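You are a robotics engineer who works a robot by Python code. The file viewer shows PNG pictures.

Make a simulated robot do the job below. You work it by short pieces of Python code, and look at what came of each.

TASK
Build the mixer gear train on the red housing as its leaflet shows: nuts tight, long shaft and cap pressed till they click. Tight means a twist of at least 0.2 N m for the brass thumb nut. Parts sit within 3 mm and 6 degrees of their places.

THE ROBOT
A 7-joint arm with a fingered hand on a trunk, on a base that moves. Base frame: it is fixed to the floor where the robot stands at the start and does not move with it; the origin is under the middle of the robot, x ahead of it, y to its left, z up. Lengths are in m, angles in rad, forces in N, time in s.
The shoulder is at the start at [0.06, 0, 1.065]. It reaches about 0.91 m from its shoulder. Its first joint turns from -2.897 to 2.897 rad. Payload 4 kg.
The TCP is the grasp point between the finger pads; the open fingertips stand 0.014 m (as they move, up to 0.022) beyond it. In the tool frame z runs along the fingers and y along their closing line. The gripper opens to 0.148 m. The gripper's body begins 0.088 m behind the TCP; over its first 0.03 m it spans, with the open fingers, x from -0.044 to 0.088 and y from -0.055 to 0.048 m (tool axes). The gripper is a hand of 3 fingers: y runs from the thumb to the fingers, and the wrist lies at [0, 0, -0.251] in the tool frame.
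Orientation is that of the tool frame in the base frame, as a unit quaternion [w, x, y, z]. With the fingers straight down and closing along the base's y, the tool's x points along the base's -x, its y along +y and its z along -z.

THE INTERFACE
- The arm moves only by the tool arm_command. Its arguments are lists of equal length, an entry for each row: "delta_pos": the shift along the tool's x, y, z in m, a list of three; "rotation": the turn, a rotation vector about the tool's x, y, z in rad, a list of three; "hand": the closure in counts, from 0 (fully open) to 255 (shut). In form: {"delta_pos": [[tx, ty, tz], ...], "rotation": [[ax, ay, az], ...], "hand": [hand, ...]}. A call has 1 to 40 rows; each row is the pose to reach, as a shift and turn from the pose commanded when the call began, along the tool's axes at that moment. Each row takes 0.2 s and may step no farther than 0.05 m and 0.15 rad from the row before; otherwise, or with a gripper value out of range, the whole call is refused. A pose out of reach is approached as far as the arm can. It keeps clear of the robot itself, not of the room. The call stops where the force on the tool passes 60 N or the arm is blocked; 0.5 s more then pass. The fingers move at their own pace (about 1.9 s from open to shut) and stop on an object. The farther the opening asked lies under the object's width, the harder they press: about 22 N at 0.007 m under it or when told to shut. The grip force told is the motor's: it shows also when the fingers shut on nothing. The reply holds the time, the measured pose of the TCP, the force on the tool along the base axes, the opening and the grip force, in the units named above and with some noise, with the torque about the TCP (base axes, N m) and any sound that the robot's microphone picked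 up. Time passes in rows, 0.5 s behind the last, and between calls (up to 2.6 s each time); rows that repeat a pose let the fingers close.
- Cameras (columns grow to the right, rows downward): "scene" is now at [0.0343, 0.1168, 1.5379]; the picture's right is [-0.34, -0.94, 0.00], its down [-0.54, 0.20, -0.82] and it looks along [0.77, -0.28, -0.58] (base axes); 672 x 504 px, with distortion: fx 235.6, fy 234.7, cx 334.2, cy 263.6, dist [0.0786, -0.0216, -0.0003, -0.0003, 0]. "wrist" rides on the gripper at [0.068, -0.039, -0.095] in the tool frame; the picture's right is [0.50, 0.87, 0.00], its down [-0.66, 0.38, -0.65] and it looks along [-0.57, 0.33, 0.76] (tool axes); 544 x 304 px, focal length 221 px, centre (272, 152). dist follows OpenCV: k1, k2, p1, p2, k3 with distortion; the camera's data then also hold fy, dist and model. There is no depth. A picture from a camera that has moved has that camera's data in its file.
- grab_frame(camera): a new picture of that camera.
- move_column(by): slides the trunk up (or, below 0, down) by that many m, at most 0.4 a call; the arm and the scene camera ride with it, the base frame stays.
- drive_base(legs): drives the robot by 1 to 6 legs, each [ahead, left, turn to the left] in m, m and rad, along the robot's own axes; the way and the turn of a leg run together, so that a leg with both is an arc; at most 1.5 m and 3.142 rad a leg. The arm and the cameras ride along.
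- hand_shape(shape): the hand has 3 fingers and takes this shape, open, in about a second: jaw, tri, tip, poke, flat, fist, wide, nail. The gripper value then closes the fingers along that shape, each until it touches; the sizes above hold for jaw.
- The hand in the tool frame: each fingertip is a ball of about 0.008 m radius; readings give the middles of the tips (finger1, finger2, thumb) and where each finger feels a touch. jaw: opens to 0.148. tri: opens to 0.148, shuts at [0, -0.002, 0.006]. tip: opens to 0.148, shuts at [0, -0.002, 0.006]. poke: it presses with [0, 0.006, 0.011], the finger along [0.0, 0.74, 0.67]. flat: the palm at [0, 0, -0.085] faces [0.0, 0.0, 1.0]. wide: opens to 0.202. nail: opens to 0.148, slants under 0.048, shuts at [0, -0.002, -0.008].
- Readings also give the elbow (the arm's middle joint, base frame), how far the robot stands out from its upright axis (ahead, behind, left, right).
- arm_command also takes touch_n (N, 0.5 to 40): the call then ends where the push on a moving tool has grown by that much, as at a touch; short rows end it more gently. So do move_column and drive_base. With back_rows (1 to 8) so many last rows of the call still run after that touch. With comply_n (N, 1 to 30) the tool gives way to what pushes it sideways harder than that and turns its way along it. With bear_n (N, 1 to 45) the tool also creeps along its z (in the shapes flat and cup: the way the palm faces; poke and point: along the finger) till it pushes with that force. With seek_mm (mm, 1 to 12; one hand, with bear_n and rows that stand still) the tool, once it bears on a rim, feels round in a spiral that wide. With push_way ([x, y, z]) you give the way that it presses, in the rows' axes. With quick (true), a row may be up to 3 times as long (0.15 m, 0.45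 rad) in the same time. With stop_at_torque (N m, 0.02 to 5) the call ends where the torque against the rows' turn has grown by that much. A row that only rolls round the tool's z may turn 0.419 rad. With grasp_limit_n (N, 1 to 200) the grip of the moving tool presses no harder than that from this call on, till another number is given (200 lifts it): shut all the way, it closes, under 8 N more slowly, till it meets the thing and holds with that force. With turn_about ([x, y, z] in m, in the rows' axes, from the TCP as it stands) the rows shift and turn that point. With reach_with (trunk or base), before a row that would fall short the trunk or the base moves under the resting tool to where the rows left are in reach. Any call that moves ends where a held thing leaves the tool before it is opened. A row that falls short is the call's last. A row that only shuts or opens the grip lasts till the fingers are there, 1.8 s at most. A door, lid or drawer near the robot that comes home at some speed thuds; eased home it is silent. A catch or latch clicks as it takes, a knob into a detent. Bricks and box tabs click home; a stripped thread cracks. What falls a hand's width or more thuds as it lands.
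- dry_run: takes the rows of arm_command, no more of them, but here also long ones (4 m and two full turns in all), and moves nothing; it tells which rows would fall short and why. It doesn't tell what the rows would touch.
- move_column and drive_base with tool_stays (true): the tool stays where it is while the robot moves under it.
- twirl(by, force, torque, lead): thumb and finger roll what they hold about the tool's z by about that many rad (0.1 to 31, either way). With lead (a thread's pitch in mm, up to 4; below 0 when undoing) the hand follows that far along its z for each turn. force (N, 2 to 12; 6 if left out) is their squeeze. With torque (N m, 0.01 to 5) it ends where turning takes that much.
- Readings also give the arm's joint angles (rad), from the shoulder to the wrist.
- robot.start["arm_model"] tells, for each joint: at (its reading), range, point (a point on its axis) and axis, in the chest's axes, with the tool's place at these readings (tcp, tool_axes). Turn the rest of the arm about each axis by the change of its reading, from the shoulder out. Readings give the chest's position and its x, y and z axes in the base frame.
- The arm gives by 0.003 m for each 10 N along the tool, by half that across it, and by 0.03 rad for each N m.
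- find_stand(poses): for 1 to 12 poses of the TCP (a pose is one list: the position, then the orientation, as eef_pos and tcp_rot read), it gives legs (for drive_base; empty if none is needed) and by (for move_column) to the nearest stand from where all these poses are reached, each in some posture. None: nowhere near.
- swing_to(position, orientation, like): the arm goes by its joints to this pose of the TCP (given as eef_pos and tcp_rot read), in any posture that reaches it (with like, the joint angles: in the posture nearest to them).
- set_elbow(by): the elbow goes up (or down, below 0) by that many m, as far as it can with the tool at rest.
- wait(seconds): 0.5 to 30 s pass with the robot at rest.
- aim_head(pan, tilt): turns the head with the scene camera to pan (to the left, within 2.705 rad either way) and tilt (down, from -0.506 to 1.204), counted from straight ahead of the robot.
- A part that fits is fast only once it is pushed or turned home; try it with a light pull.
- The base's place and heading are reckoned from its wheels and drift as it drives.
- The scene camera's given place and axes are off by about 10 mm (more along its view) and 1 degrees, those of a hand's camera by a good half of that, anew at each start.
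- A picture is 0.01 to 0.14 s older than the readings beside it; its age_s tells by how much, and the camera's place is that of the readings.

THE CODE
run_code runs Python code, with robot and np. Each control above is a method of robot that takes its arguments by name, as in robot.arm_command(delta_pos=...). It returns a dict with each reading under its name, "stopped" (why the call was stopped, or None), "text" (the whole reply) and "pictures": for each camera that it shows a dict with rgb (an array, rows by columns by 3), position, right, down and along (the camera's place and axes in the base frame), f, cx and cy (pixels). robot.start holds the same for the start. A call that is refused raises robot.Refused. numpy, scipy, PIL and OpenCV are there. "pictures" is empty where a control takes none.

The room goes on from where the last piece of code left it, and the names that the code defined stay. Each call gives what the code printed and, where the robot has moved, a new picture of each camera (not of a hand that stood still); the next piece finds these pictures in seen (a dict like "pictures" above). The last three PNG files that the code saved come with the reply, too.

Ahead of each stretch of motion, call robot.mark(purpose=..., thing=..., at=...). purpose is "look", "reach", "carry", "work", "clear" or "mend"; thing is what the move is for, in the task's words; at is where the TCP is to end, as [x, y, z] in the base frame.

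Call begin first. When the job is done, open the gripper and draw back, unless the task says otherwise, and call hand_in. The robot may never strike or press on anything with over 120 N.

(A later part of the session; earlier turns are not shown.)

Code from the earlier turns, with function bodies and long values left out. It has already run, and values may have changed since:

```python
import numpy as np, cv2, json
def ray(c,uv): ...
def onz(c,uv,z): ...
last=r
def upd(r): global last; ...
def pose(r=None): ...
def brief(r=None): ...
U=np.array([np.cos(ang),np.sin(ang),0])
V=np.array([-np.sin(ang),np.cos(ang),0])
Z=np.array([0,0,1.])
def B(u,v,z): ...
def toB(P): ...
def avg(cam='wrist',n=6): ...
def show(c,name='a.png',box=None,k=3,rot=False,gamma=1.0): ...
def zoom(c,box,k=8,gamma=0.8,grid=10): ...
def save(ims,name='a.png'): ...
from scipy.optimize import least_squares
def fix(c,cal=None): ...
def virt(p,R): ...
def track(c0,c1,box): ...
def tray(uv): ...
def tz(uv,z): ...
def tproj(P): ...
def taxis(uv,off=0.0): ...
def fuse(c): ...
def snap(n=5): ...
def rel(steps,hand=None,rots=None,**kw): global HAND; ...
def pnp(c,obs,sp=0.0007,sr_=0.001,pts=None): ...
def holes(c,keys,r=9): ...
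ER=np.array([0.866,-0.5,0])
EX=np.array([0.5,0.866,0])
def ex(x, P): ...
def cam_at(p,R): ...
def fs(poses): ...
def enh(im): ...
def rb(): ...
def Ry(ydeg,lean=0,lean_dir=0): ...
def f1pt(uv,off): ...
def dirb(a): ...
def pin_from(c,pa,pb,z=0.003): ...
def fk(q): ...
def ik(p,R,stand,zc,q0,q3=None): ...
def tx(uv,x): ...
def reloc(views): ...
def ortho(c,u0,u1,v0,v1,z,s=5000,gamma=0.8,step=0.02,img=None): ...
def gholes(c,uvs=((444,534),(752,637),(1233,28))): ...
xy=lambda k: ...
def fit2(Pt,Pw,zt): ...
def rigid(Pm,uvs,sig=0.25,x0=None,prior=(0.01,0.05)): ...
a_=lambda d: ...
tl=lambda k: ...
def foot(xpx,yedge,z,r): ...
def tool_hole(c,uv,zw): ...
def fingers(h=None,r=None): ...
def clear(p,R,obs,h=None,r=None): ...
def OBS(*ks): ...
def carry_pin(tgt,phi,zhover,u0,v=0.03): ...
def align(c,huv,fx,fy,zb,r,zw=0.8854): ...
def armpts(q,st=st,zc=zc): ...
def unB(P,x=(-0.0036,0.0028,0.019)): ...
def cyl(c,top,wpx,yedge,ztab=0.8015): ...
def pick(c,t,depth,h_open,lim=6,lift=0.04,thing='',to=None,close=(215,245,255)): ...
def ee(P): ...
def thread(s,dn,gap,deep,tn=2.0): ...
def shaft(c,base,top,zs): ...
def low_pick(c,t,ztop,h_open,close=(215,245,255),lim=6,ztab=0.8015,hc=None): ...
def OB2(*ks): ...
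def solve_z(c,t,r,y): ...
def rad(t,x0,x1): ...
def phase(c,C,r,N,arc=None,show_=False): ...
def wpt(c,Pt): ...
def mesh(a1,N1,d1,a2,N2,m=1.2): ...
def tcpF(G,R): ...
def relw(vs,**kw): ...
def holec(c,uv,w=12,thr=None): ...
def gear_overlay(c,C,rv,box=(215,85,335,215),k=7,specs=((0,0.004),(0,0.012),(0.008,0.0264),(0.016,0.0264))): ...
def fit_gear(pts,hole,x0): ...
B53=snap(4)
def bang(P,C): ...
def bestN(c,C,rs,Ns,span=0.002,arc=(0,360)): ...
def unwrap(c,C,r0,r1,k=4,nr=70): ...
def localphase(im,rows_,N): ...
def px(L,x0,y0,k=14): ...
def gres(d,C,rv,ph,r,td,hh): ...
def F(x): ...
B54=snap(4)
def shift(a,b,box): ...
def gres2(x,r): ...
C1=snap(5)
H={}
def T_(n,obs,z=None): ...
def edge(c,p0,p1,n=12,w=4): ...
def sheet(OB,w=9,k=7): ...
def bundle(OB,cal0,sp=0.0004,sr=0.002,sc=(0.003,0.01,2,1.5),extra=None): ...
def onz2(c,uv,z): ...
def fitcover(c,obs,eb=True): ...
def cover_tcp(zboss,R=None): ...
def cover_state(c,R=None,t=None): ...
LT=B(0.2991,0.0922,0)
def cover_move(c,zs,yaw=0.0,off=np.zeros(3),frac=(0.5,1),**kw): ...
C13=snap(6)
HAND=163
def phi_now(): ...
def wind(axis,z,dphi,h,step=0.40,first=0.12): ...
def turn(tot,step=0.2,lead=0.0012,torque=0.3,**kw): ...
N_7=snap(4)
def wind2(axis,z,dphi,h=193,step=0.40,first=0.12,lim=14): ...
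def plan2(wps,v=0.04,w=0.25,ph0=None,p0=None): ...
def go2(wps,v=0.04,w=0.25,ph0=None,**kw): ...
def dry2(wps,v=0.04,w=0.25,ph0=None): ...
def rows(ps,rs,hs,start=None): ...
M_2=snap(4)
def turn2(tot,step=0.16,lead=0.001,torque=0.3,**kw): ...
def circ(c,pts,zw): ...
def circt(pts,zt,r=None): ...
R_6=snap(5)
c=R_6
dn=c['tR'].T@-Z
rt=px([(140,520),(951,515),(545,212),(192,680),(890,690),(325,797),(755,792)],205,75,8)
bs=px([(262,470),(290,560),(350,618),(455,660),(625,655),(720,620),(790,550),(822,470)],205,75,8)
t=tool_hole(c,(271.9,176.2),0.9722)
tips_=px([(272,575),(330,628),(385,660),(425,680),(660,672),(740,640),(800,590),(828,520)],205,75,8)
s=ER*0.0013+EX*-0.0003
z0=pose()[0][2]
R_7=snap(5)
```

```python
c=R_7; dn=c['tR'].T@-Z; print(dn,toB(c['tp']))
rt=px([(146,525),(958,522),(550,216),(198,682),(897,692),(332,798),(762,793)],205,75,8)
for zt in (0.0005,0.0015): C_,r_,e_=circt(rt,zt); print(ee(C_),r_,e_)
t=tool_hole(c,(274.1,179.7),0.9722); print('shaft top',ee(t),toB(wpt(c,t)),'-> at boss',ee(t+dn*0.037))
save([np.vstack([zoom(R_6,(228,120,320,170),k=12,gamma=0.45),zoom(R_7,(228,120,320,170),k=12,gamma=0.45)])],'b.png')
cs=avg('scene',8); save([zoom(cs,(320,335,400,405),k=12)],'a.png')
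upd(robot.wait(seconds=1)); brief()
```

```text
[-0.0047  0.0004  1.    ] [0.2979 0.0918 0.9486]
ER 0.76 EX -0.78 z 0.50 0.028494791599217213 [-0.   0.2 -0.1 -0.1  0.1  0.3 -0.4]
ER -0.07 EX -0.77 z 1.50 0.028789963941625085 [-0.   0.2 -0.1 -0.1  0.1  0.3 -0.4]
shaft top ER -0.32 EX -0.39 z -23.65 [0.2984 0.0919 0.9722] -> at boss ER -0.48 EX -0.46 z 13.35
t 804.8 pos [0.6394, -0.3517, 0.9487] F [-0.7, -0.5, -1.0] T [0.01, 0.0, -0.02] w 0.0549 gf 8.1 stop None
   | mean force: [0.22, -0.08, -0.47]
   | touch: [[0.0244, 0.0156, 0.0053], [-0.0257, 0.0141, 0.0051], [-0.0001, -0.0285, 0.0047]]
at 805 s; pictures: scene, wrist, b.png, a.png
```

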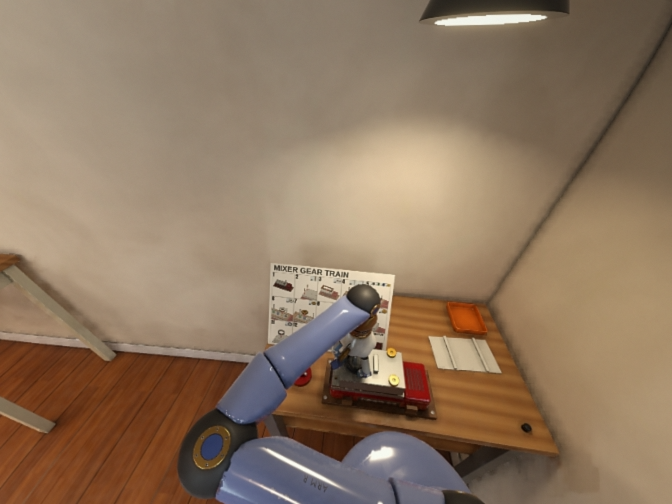

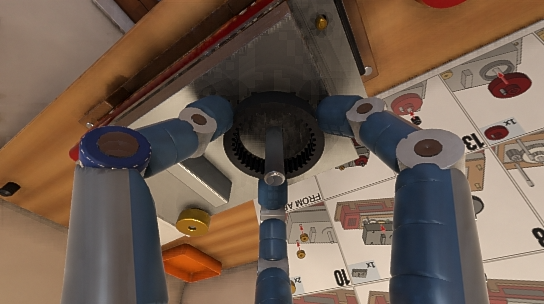

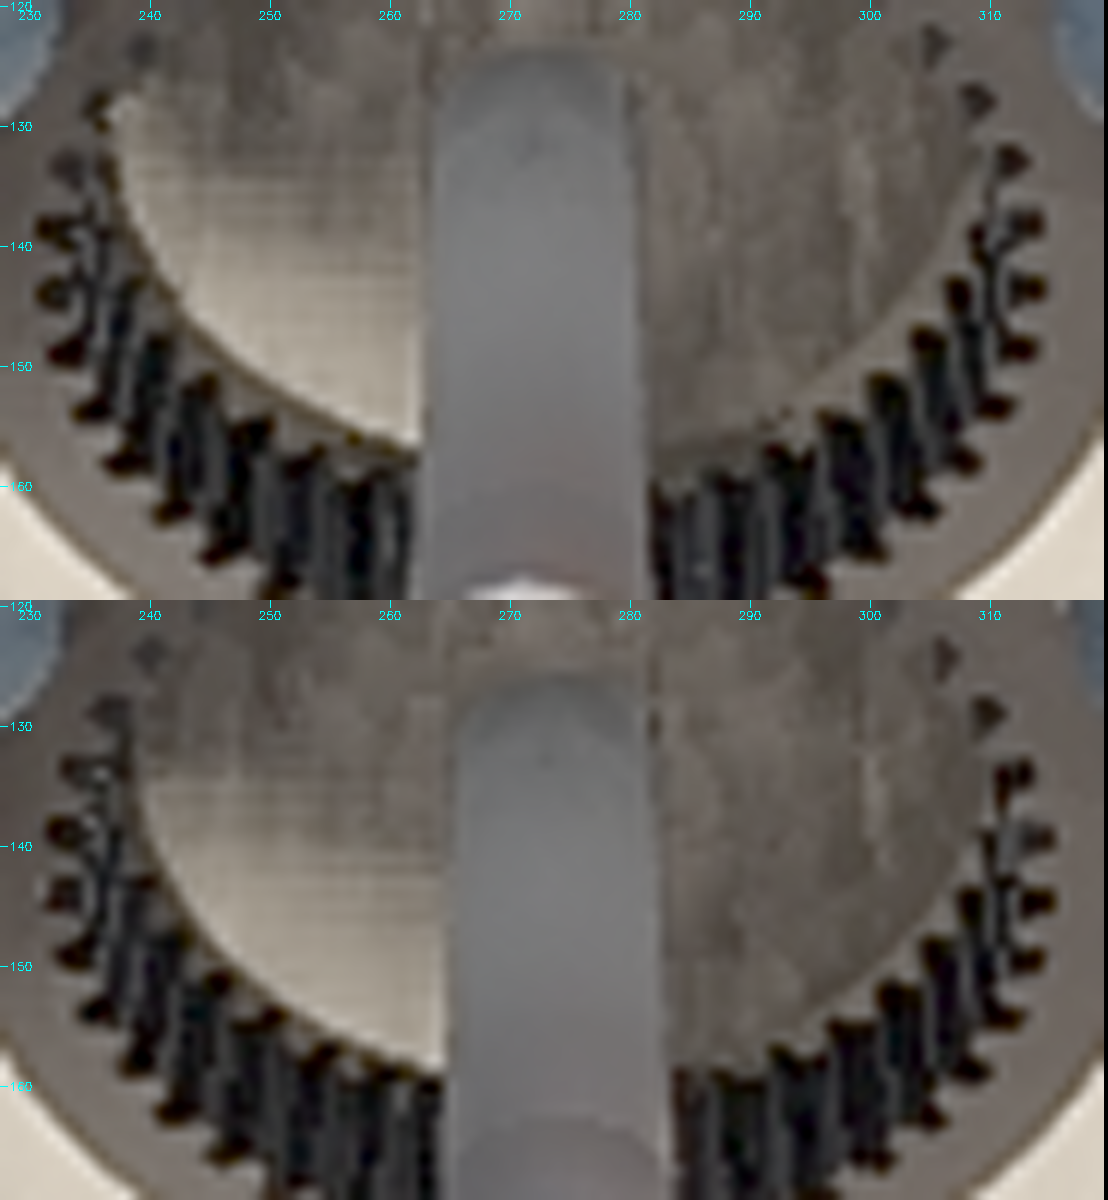

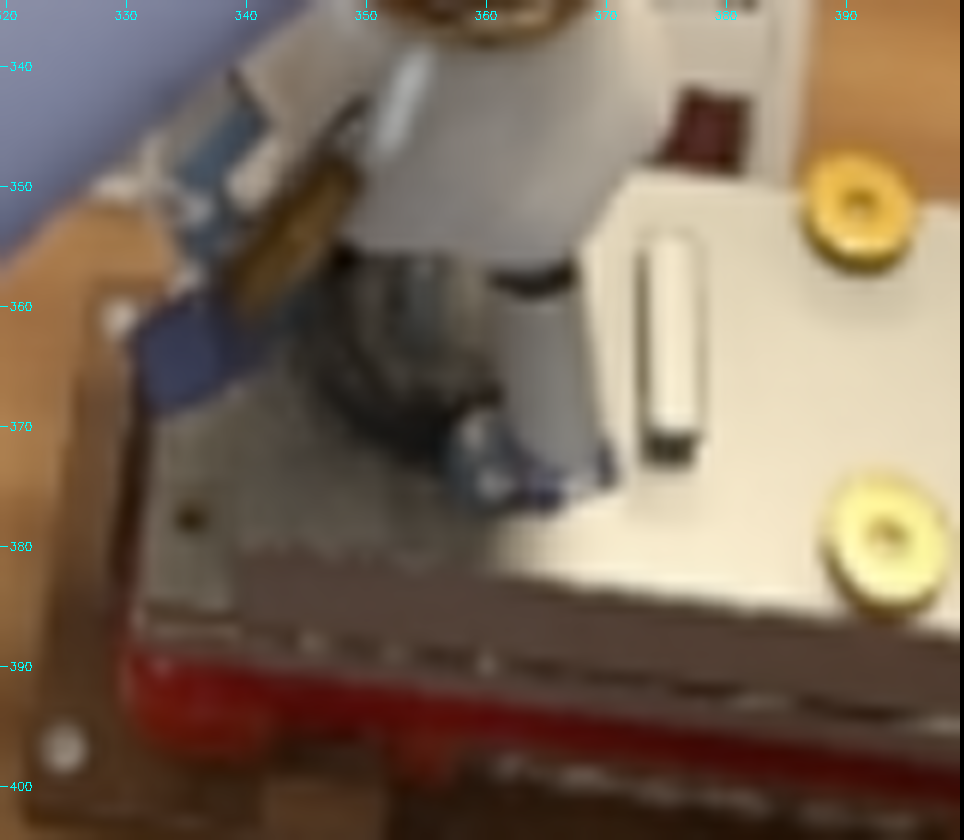

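```python
robot.mark(purpose='work',thing='ring gear',at=list(map(float,LT+Z*0.946)))
z0=pose()[0][2]
rel([[0,0,0]]*3,bear_n=4,seek_mm=2)
print(z0-pose()[0][2],toB(pose()[0]),last['fingertips'])
R_8=snap(5); save([zoom(R_8,(205,75,345,205),k=8,gamma=0.55)],'b.png'); print(toB(R_8['tp']))
```

```text
t 821.8 pos [0.6401, -0.3518, 0.9474] F [0.1, -0.5, 0.9] T [0.02, -0.01, -0.03] w 0.0466 gf 7.7 stop None
   | mean force: [-0.18, 0.52, 1.47]
   | touch: [[0.0226, 0.015, 0.0051], [-0.0229, 0.0152, 0.0049], [0.0002, -0.0297, 0.0061]]
   | joints allow a turn about the tool's z of: [1.047, -5.76]
   | the tool went since the first touch: [0.0004, 0.0003, 0.001]
0.0012999999999999678 [0.2982 0.0925 0.9474] [[0.0255, 0.0163, 0.0047], [-0.0257, 0.0161, 0.0053], [-0.0007, -0.0317, 0.0064]]
[0.298  0.0925 0.9474]
at 822 s; pictures: scene, wrist, b.png
```

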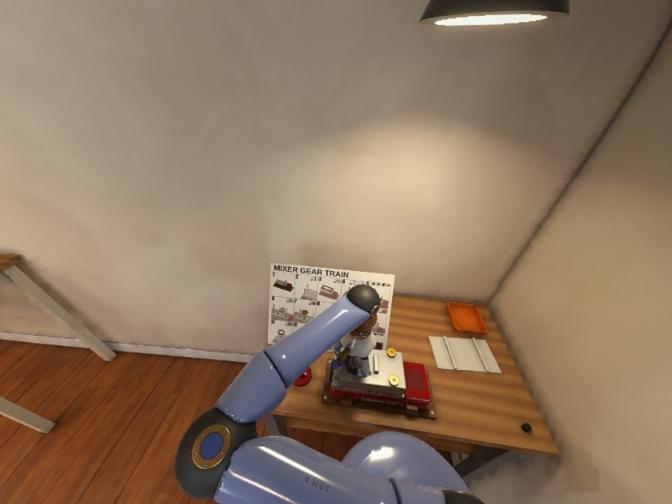

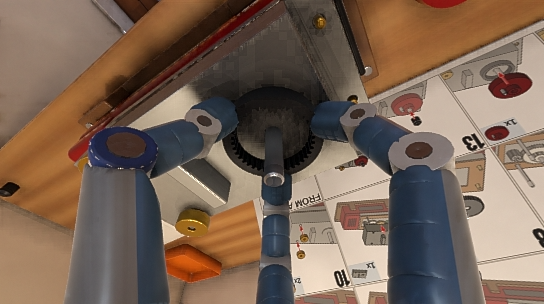

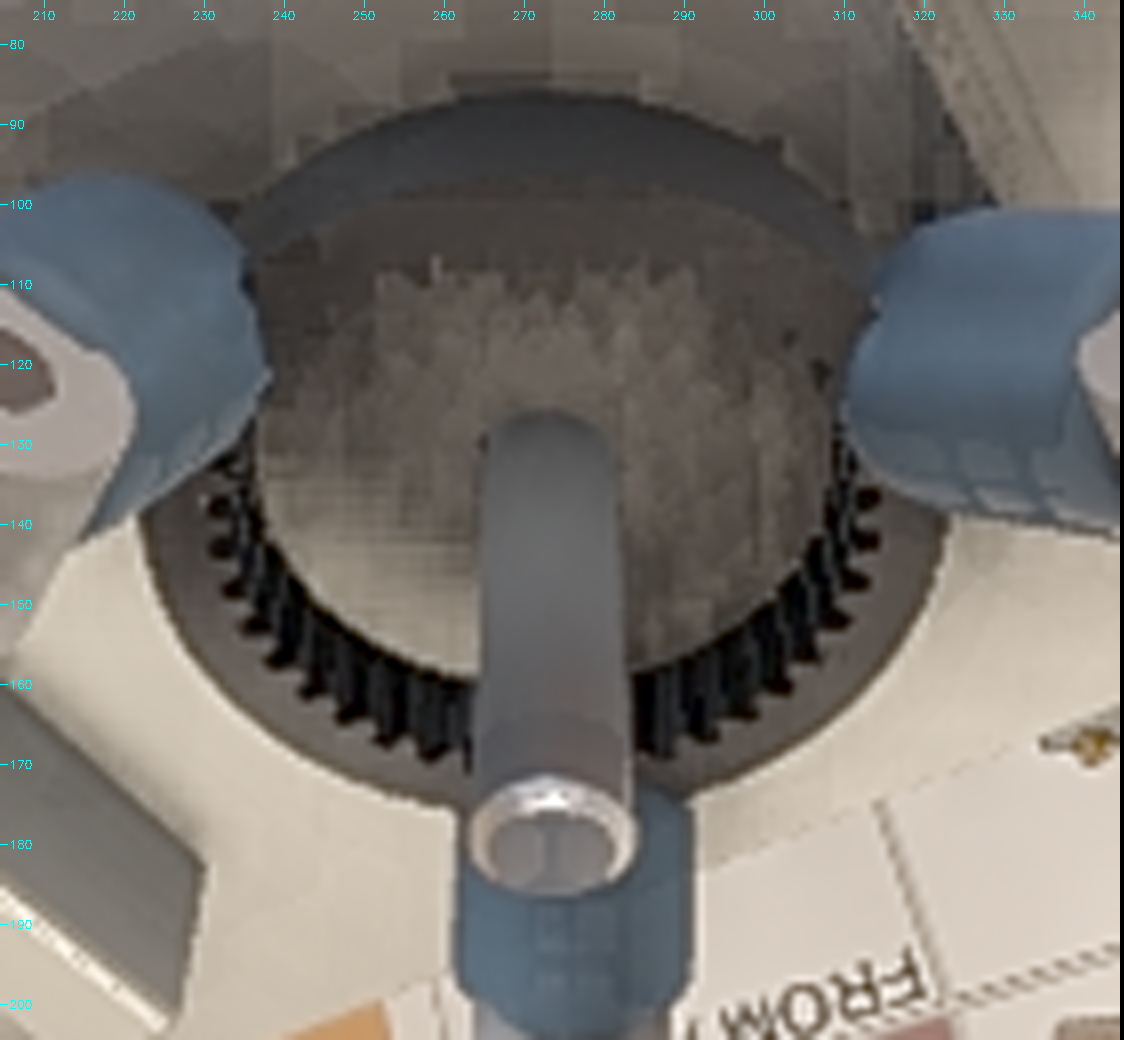

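```python
def rot_zoom(c,box,k,rot=0,gamma=1.0):
    im=zoom(c,box,k=k,gamma=gamma,grid=0); return np.ascontiguousarray(np.rot90(im,rot))
save([rot_zoom(N_7,(340,0,400,75),12,-1,0.9),rot_zoom(C1,(228,110,292,140),13,2)],'a.png')
save([rot_zoom(R_8,(380,70,440,125),11,2),rot_zoom(R_8,(455,45,535,105),10,2)],'b.png')
save([rot_zoom(C13,(30,25,120,110),8,-1),rot_zoom(C1,(345,100,400,135),13,2)],'c.png')
```

```text
at 822 s; pictures: a.png, b.png, c.png
```

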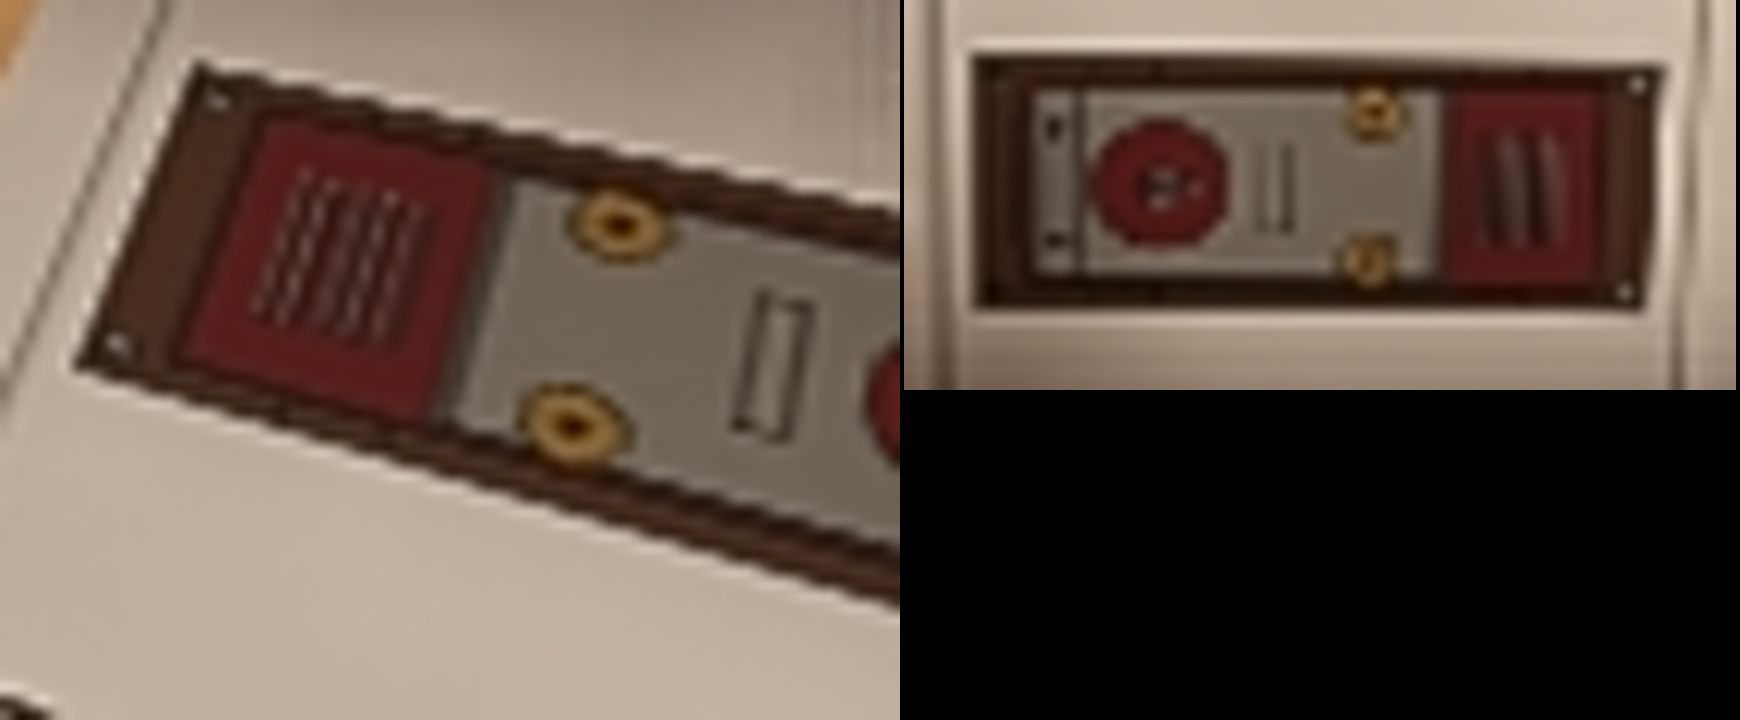

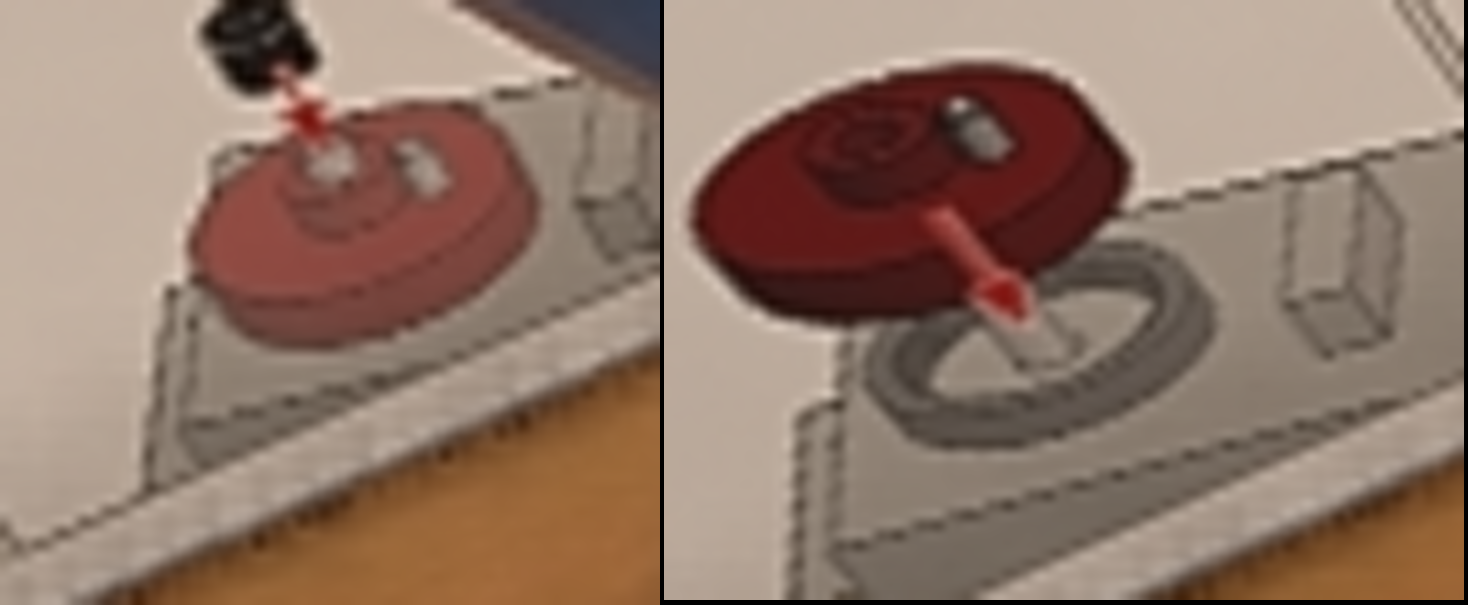

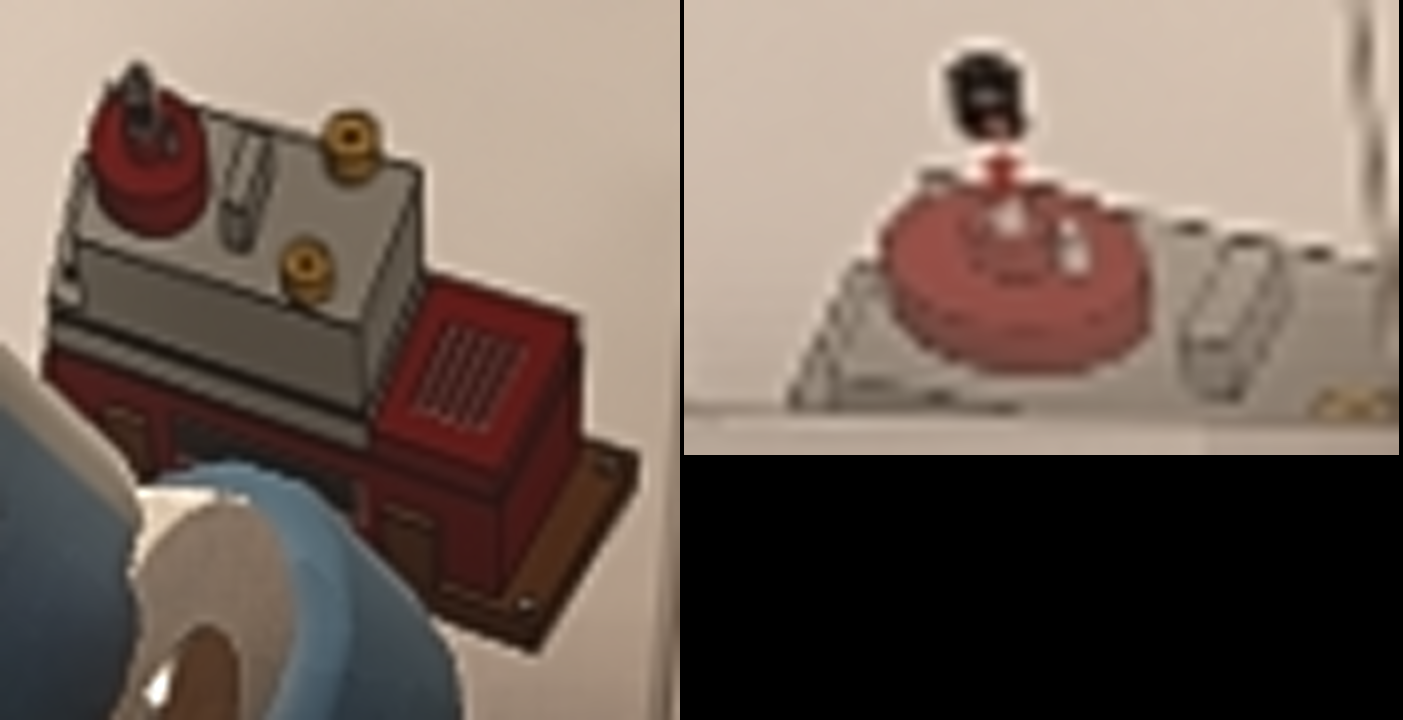

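```python
save([zoom(B53,(405,10,490,85),k=7,gamma=0.7),zoom(B54,(430,22,535,108),k=6,gamma=0.7)],'a.png')
save([zoom(C1,(405,0,495,60),k=7,gamma=0.7),zoom(M_2,(70,0,270,75),k=4,gamma=0.7)],'b.png')
```

```text
at 822 s; pictures: a.png, b.png
```

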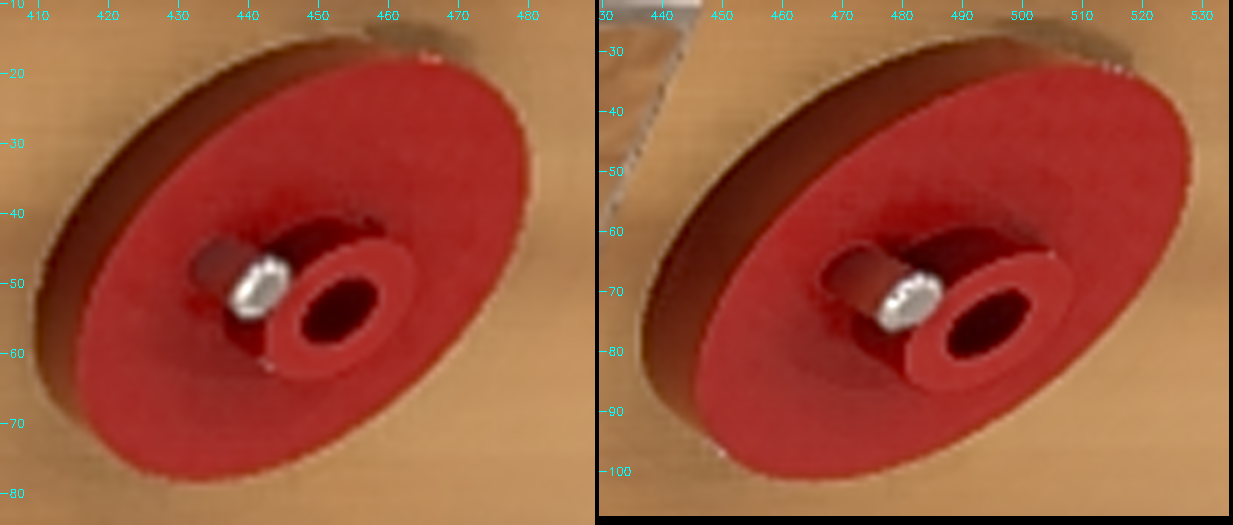

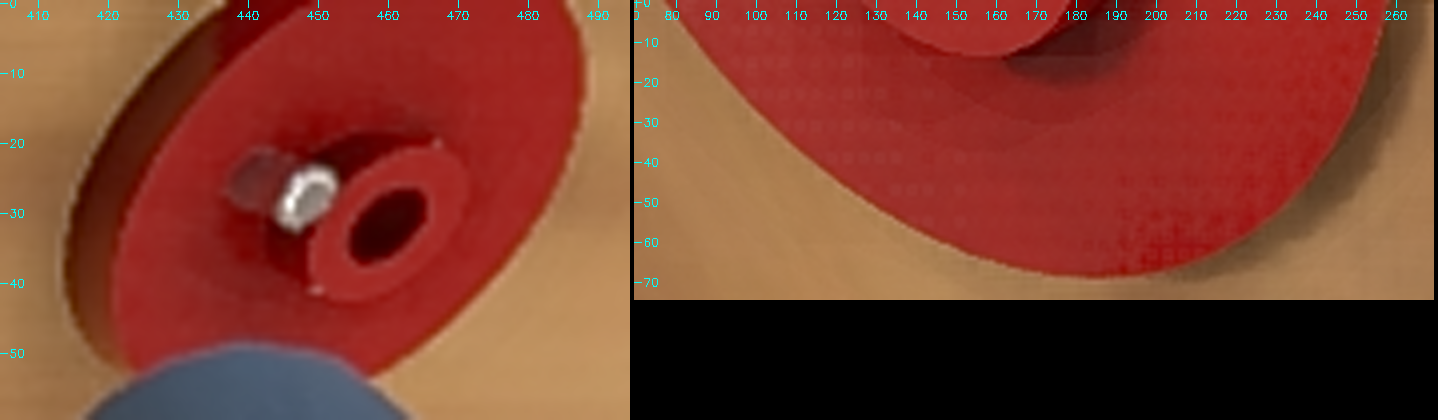

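```python
T_('wh',[(B53,(453.0,53.9)),(B54,(494.3,75.2)),(C1,(459.8,31.6))])
T_('wp',[(B53,(442.3,51.0)),(B54,(482.2,72.0)),(C1,(449.2,27.9))])
print(bang(H['wp'],H['wh']),np.linalg.norm((H['wp']-H['wh'])[:2]))
obs=[(B53,px([(430,58),(530,180),(200,482),(77,370),(230,130),(430,380)],405,10,7)),(B54,px([(510,66),(593,170),(210,480),(96,380),(250,150),(480,360)],430,22,6)),(M_2,px([(460,278),(60,40),(750,20),(200,185),(660,200)],70,0,4))]
def f(x): return np.array([np.linalg.norm((onz(fix(c_),uv,x[2])-B(x[0],x[1],0))[:2])-x[3] for c_,L in obs for uv in L])*1e3
so=least_squares(f,[0.125,0.094,0.812,0.035],x_scale=1e-3); print(so.x,np.round(so.fun,1))
WC=B(*so.x[:3])
for zb in (0.8005,0.803): print(zb,[round(np.linalg.norm((onz(fix(B53),uv,zb)-WC)[:2]),4) for uv in px([(330,36),(150,125),(36,330)],405,10,7)])
```

```text
wh [0.1292 0.0909 0.8271] [0.0005, 0.0002, 0.0003]
wp [0.1448 0.0872 0.8294] [0.0005, 0.0002, 0.0003]
-13.683465812906347 0.016031400277149364
[0.1309 0.0914 0.8173 0.034 ] [ 1.4  0.3 -1.9 -0.6  0.2  0.2  0.6 -0.  -1.4 -0.1  1.1 -0.7 -0.1  2.2 -2.2  2.3 -1.4]
0.8005 [np.float64(0.0356), np.float64(0.0342), np.float64(0.0328)]
0.803 [np.float64(0.0362), np.float64(0.0357), np.float64(0.034)]
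at 822 s; pictures: none, as the robot has not moved
```

```python
robot.mark(purpose='clear',thing='ring gear',at=list(map(float,LT+Z*0.995)))
rel([[0,0,0],[0,0,-0.004],[0,0,-0.016],[0,0,-0.03]],hand=[150,142,138,134])
R_9=snap(6); save([zoom(R_9,(215,55,335,175),k=8,gamma=0.55)],'b.png'); print(toB(R_9['tp']),last['fingertips'])
```

```text
t 823.8 pos [0.642, -0.3528, 0.9775] F [-0.7, 0.3, -0.7] T [-0.01, 0.0, -0.03] w 0.07 gf 0.1 stop None
   | joints allow a turn about the tool's z of: [1.047, -5.76]
[0.2999 0.0927 0.9771] [[0.0377, 0.0216, 0.0061], [-0.037, 0.0211, 0.006], [0.0, -0.0423, 0.0061]]
at 824 s; pictures: scene, wrist, b.png
```

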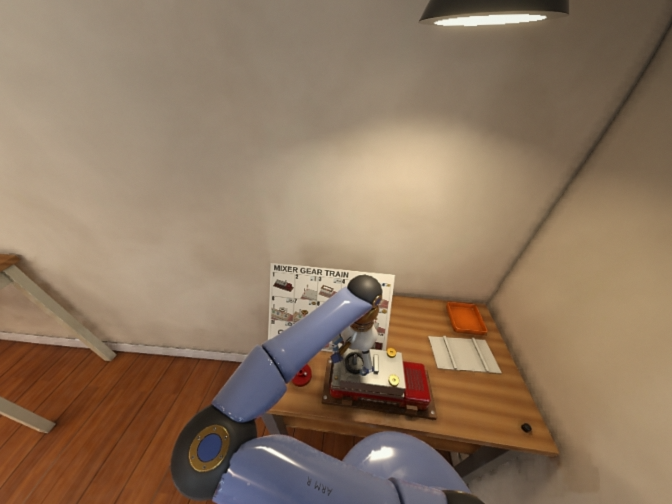

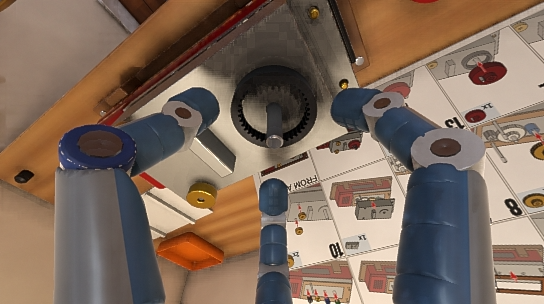

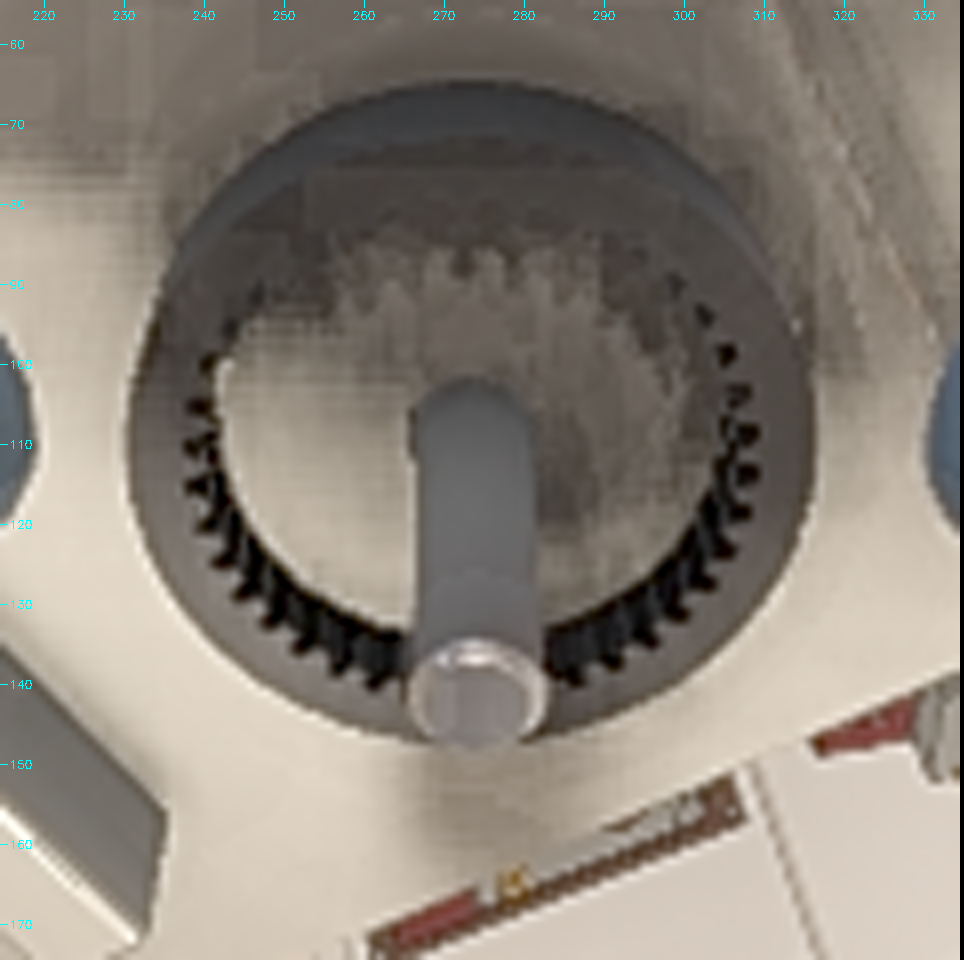

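```python
c=R_9
ptsR=[]
Cg=tool_hole(c,(273.4,111.5),0.9445)
for a in list(range(70,160,15))+list(range(205,300,15)):
    d=np.cos(np.radians(a))*ER+np.sin(np.radians(a))*EX; tt=np.cross([0,0,1],d)
    q0,q1=tproj(np.array([Cg+d*0.0287-tt*0.0005,Cg+d*0.0287+tt*0.0005])); ptsR.append(edge(c,q0,q1,n=1,w=3)[0])
ptsR+=[(273,71.4),(259,74.3),(287,74.0)]
def fitring(c,pts,r):
    def f(x):
        C=B(*x[:3]);n=Z+x[3]*U+x[4]*V;n/=np.linalg.norm(n);o=[]
        for uv in pts:
            oo,v=ray(fix(c),uv);P=oo+v*((C-oo)@n)/(v@n);o.append((np.linalg.norm(P-C)-r)*1e3)
        return np.r_[o,x[3]*3,x[4]*3]
    so=least_squares(f,[0.299,0.092,0.9445,0,0],x_scale=[1e-3]*3+[0.03]*2);return so.x,np.round(so.fun,1)
print(fitring(c,ptsR,0.0287))
print('shaft',toB(onz(fix(c),(274.2,142.7),0.9722)))
print('bottom near edge r',np.linalg.norm((onz(fix(c),(273,64.5),0.9315)-B(0.2987,0.0921,0))[:2]))
```

```text
(array([ 0.2984,  0.0893,  0.9467, -0.0063,  0.014 ]), array([ 0.7, -0.4, -0.2, -0. ,  0. ,  0.1,  0. ,  0. , -0. , -0.1, -0.1, -0.1,  0.3,  0.2, -0.1, -0.4, -0. ,  0. ]))
shaft [0.3    0.0926 0.9722]
bottom near edge r 0.029984411073924046
at 824 s; pictures: none, as the robot has not moved
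```

```python
robot.mark(purpose='reach',thing='red wheel',at=list(map(float,WC)))
p0=pose()[0]
wp=[(p0+Z*0.022-U*0.004,59,130),(B(0.235,0.092,1.0),55,120),(B(0.15,0.091,0.955),47,110),(B(0.130,0.091,0.868),44,106)]
go2(wp,v=0.035,w=0.135)
W_1=snap(5); show(W_1,'a.png',k=2,gamma=0.8); save([zoom(W_1,(215,40,335,155),k=8,gamma=0.7)],'b.png'); print(last['fingertips'])
```

```text
t 826.2 pos [0.4852, -0.2807, 0.8662] F [0.5, -0.4, 0.7] T [-0.03, -0.01, -0.03] w 0.0854 gf 0.0 stop None
   | joints allow a turn about the tool's z of: [0.175, -5.76]
[0.1277 0.0906 0.8662] 43.9 [-1.721, 1.585, -1.574, 1.878, -1.566, -1.581, 2.738]
[[0.0436, 0.026, 0.0066], [-0.0434, 0.0249, 0.0056], [-0.0003, -0.0514, 0.0059]]
at 826 s; pictures: scene, wrist, a.png, b.png
```

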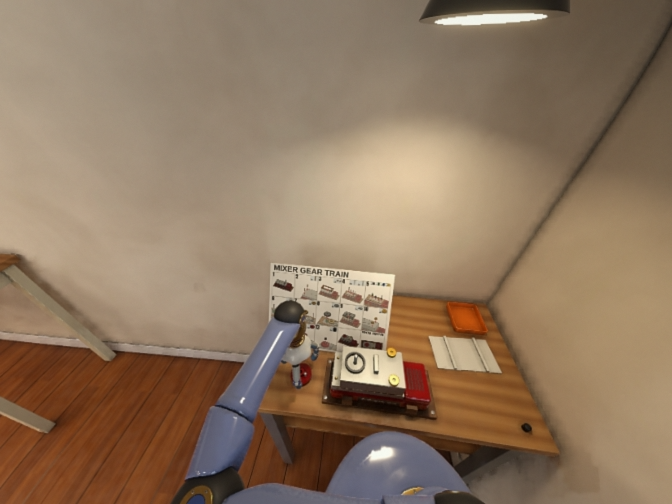

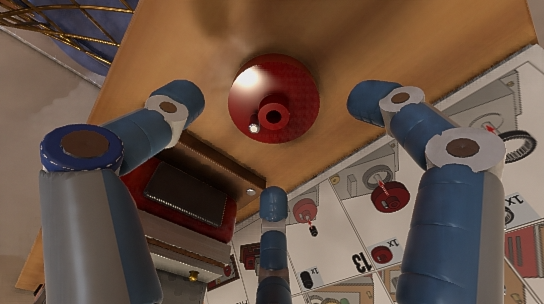

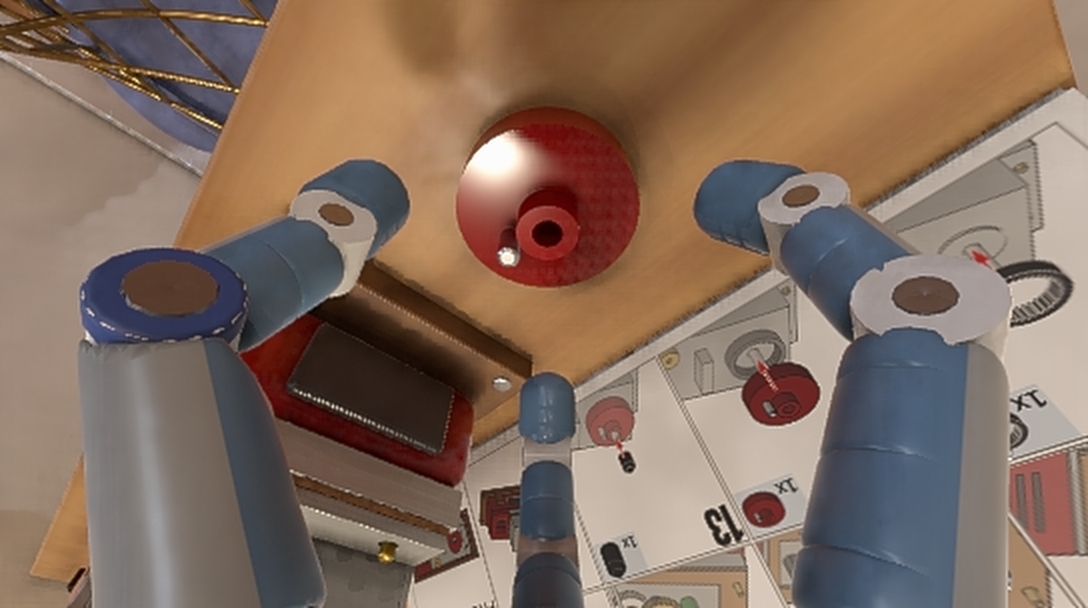

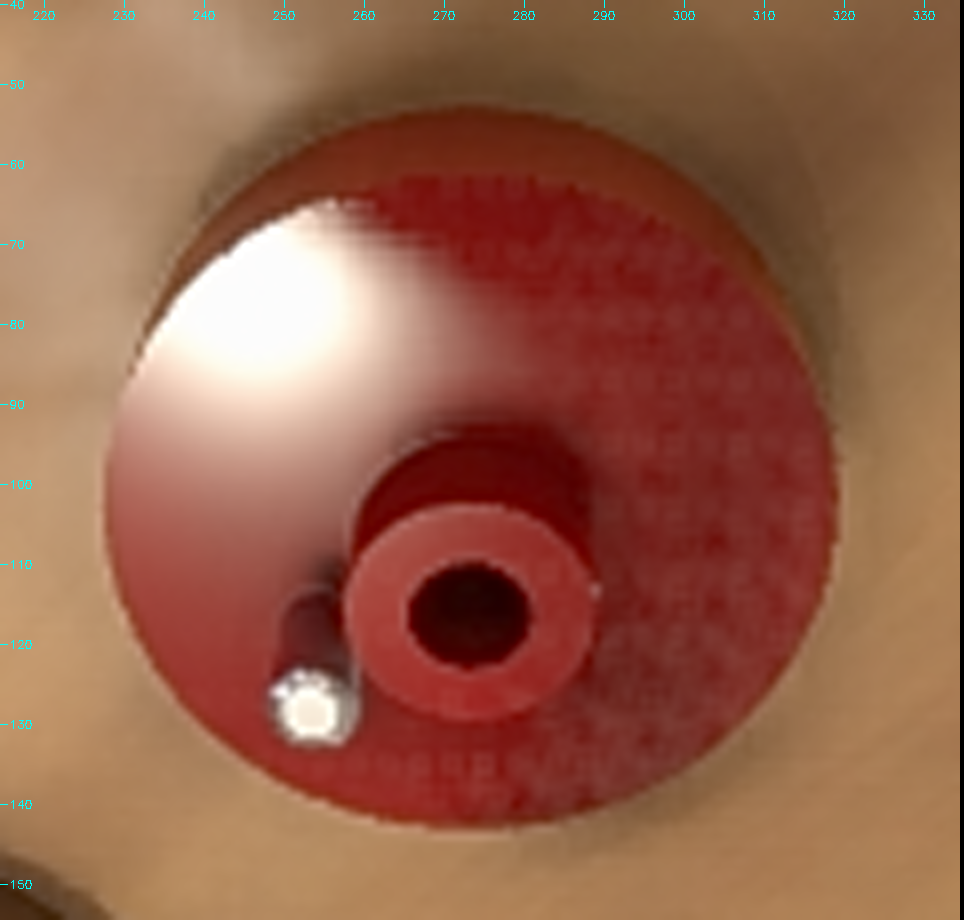

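```python
import inspect
c=snap(6); W_2=c
show(c,'a.png',k=2)
save(zoom(c,(215,40,335,160),k=8),'b.png')
s=avg('scene',5); show(s,'c.png',k=2)
print(toB(pose()[0]),phi_now(),last['joint angles'],HAND)
print(last['text'])
```

```text
[0.1277 0.0906 0.8662] 43.937227376014214 [-1.721, 1.585, -1.574, 1.878, -1.566, -1.581, 2.738] 106
t: 826.2
eef_pos: [0.4852, -0.2807, 0.8662]
tcp_rot: [0.003, 0.099, 0.995, -0.002]
ft_force: [0.5, -0.4, 0.7]
torque: [-0.03, -0.01, -0.03]
gripper_width: 0.0854
gripper_force: 0.0
shape: tip
fingertips: [[0.0436, 0.026, 0.0066], [-0.0434, 0.0249, 0.0056], [-0.0003, -0.0514, 0.0059]]
joint angles: [-1.721, 1.585, -1.574, 1.878, -1.566, -1.581, 2.738]
elbow: [0.3334, -0.5653, 1.1111]
joints allow a turn about the tool's z of: [0.175, -5.76]
trunk travel left (down, up): [-0.555, 0.035]
robot x, y, heading: [0.6168, -0.7558, 1.126]
stands out: [0.432, 0.333, 0.406, 0.327]
chest position: [0.619, -0.753, 1.1188]
chest axes: [[0.4291, 0.9033, 0.0], [-0.9033, 0.4291, -0.0002], [-0.0002, 0.0001, 1.0]]
head pan, tilt: [0.148, 0.698]
at 826 s; pictures: a.png, b.png, c.png
```

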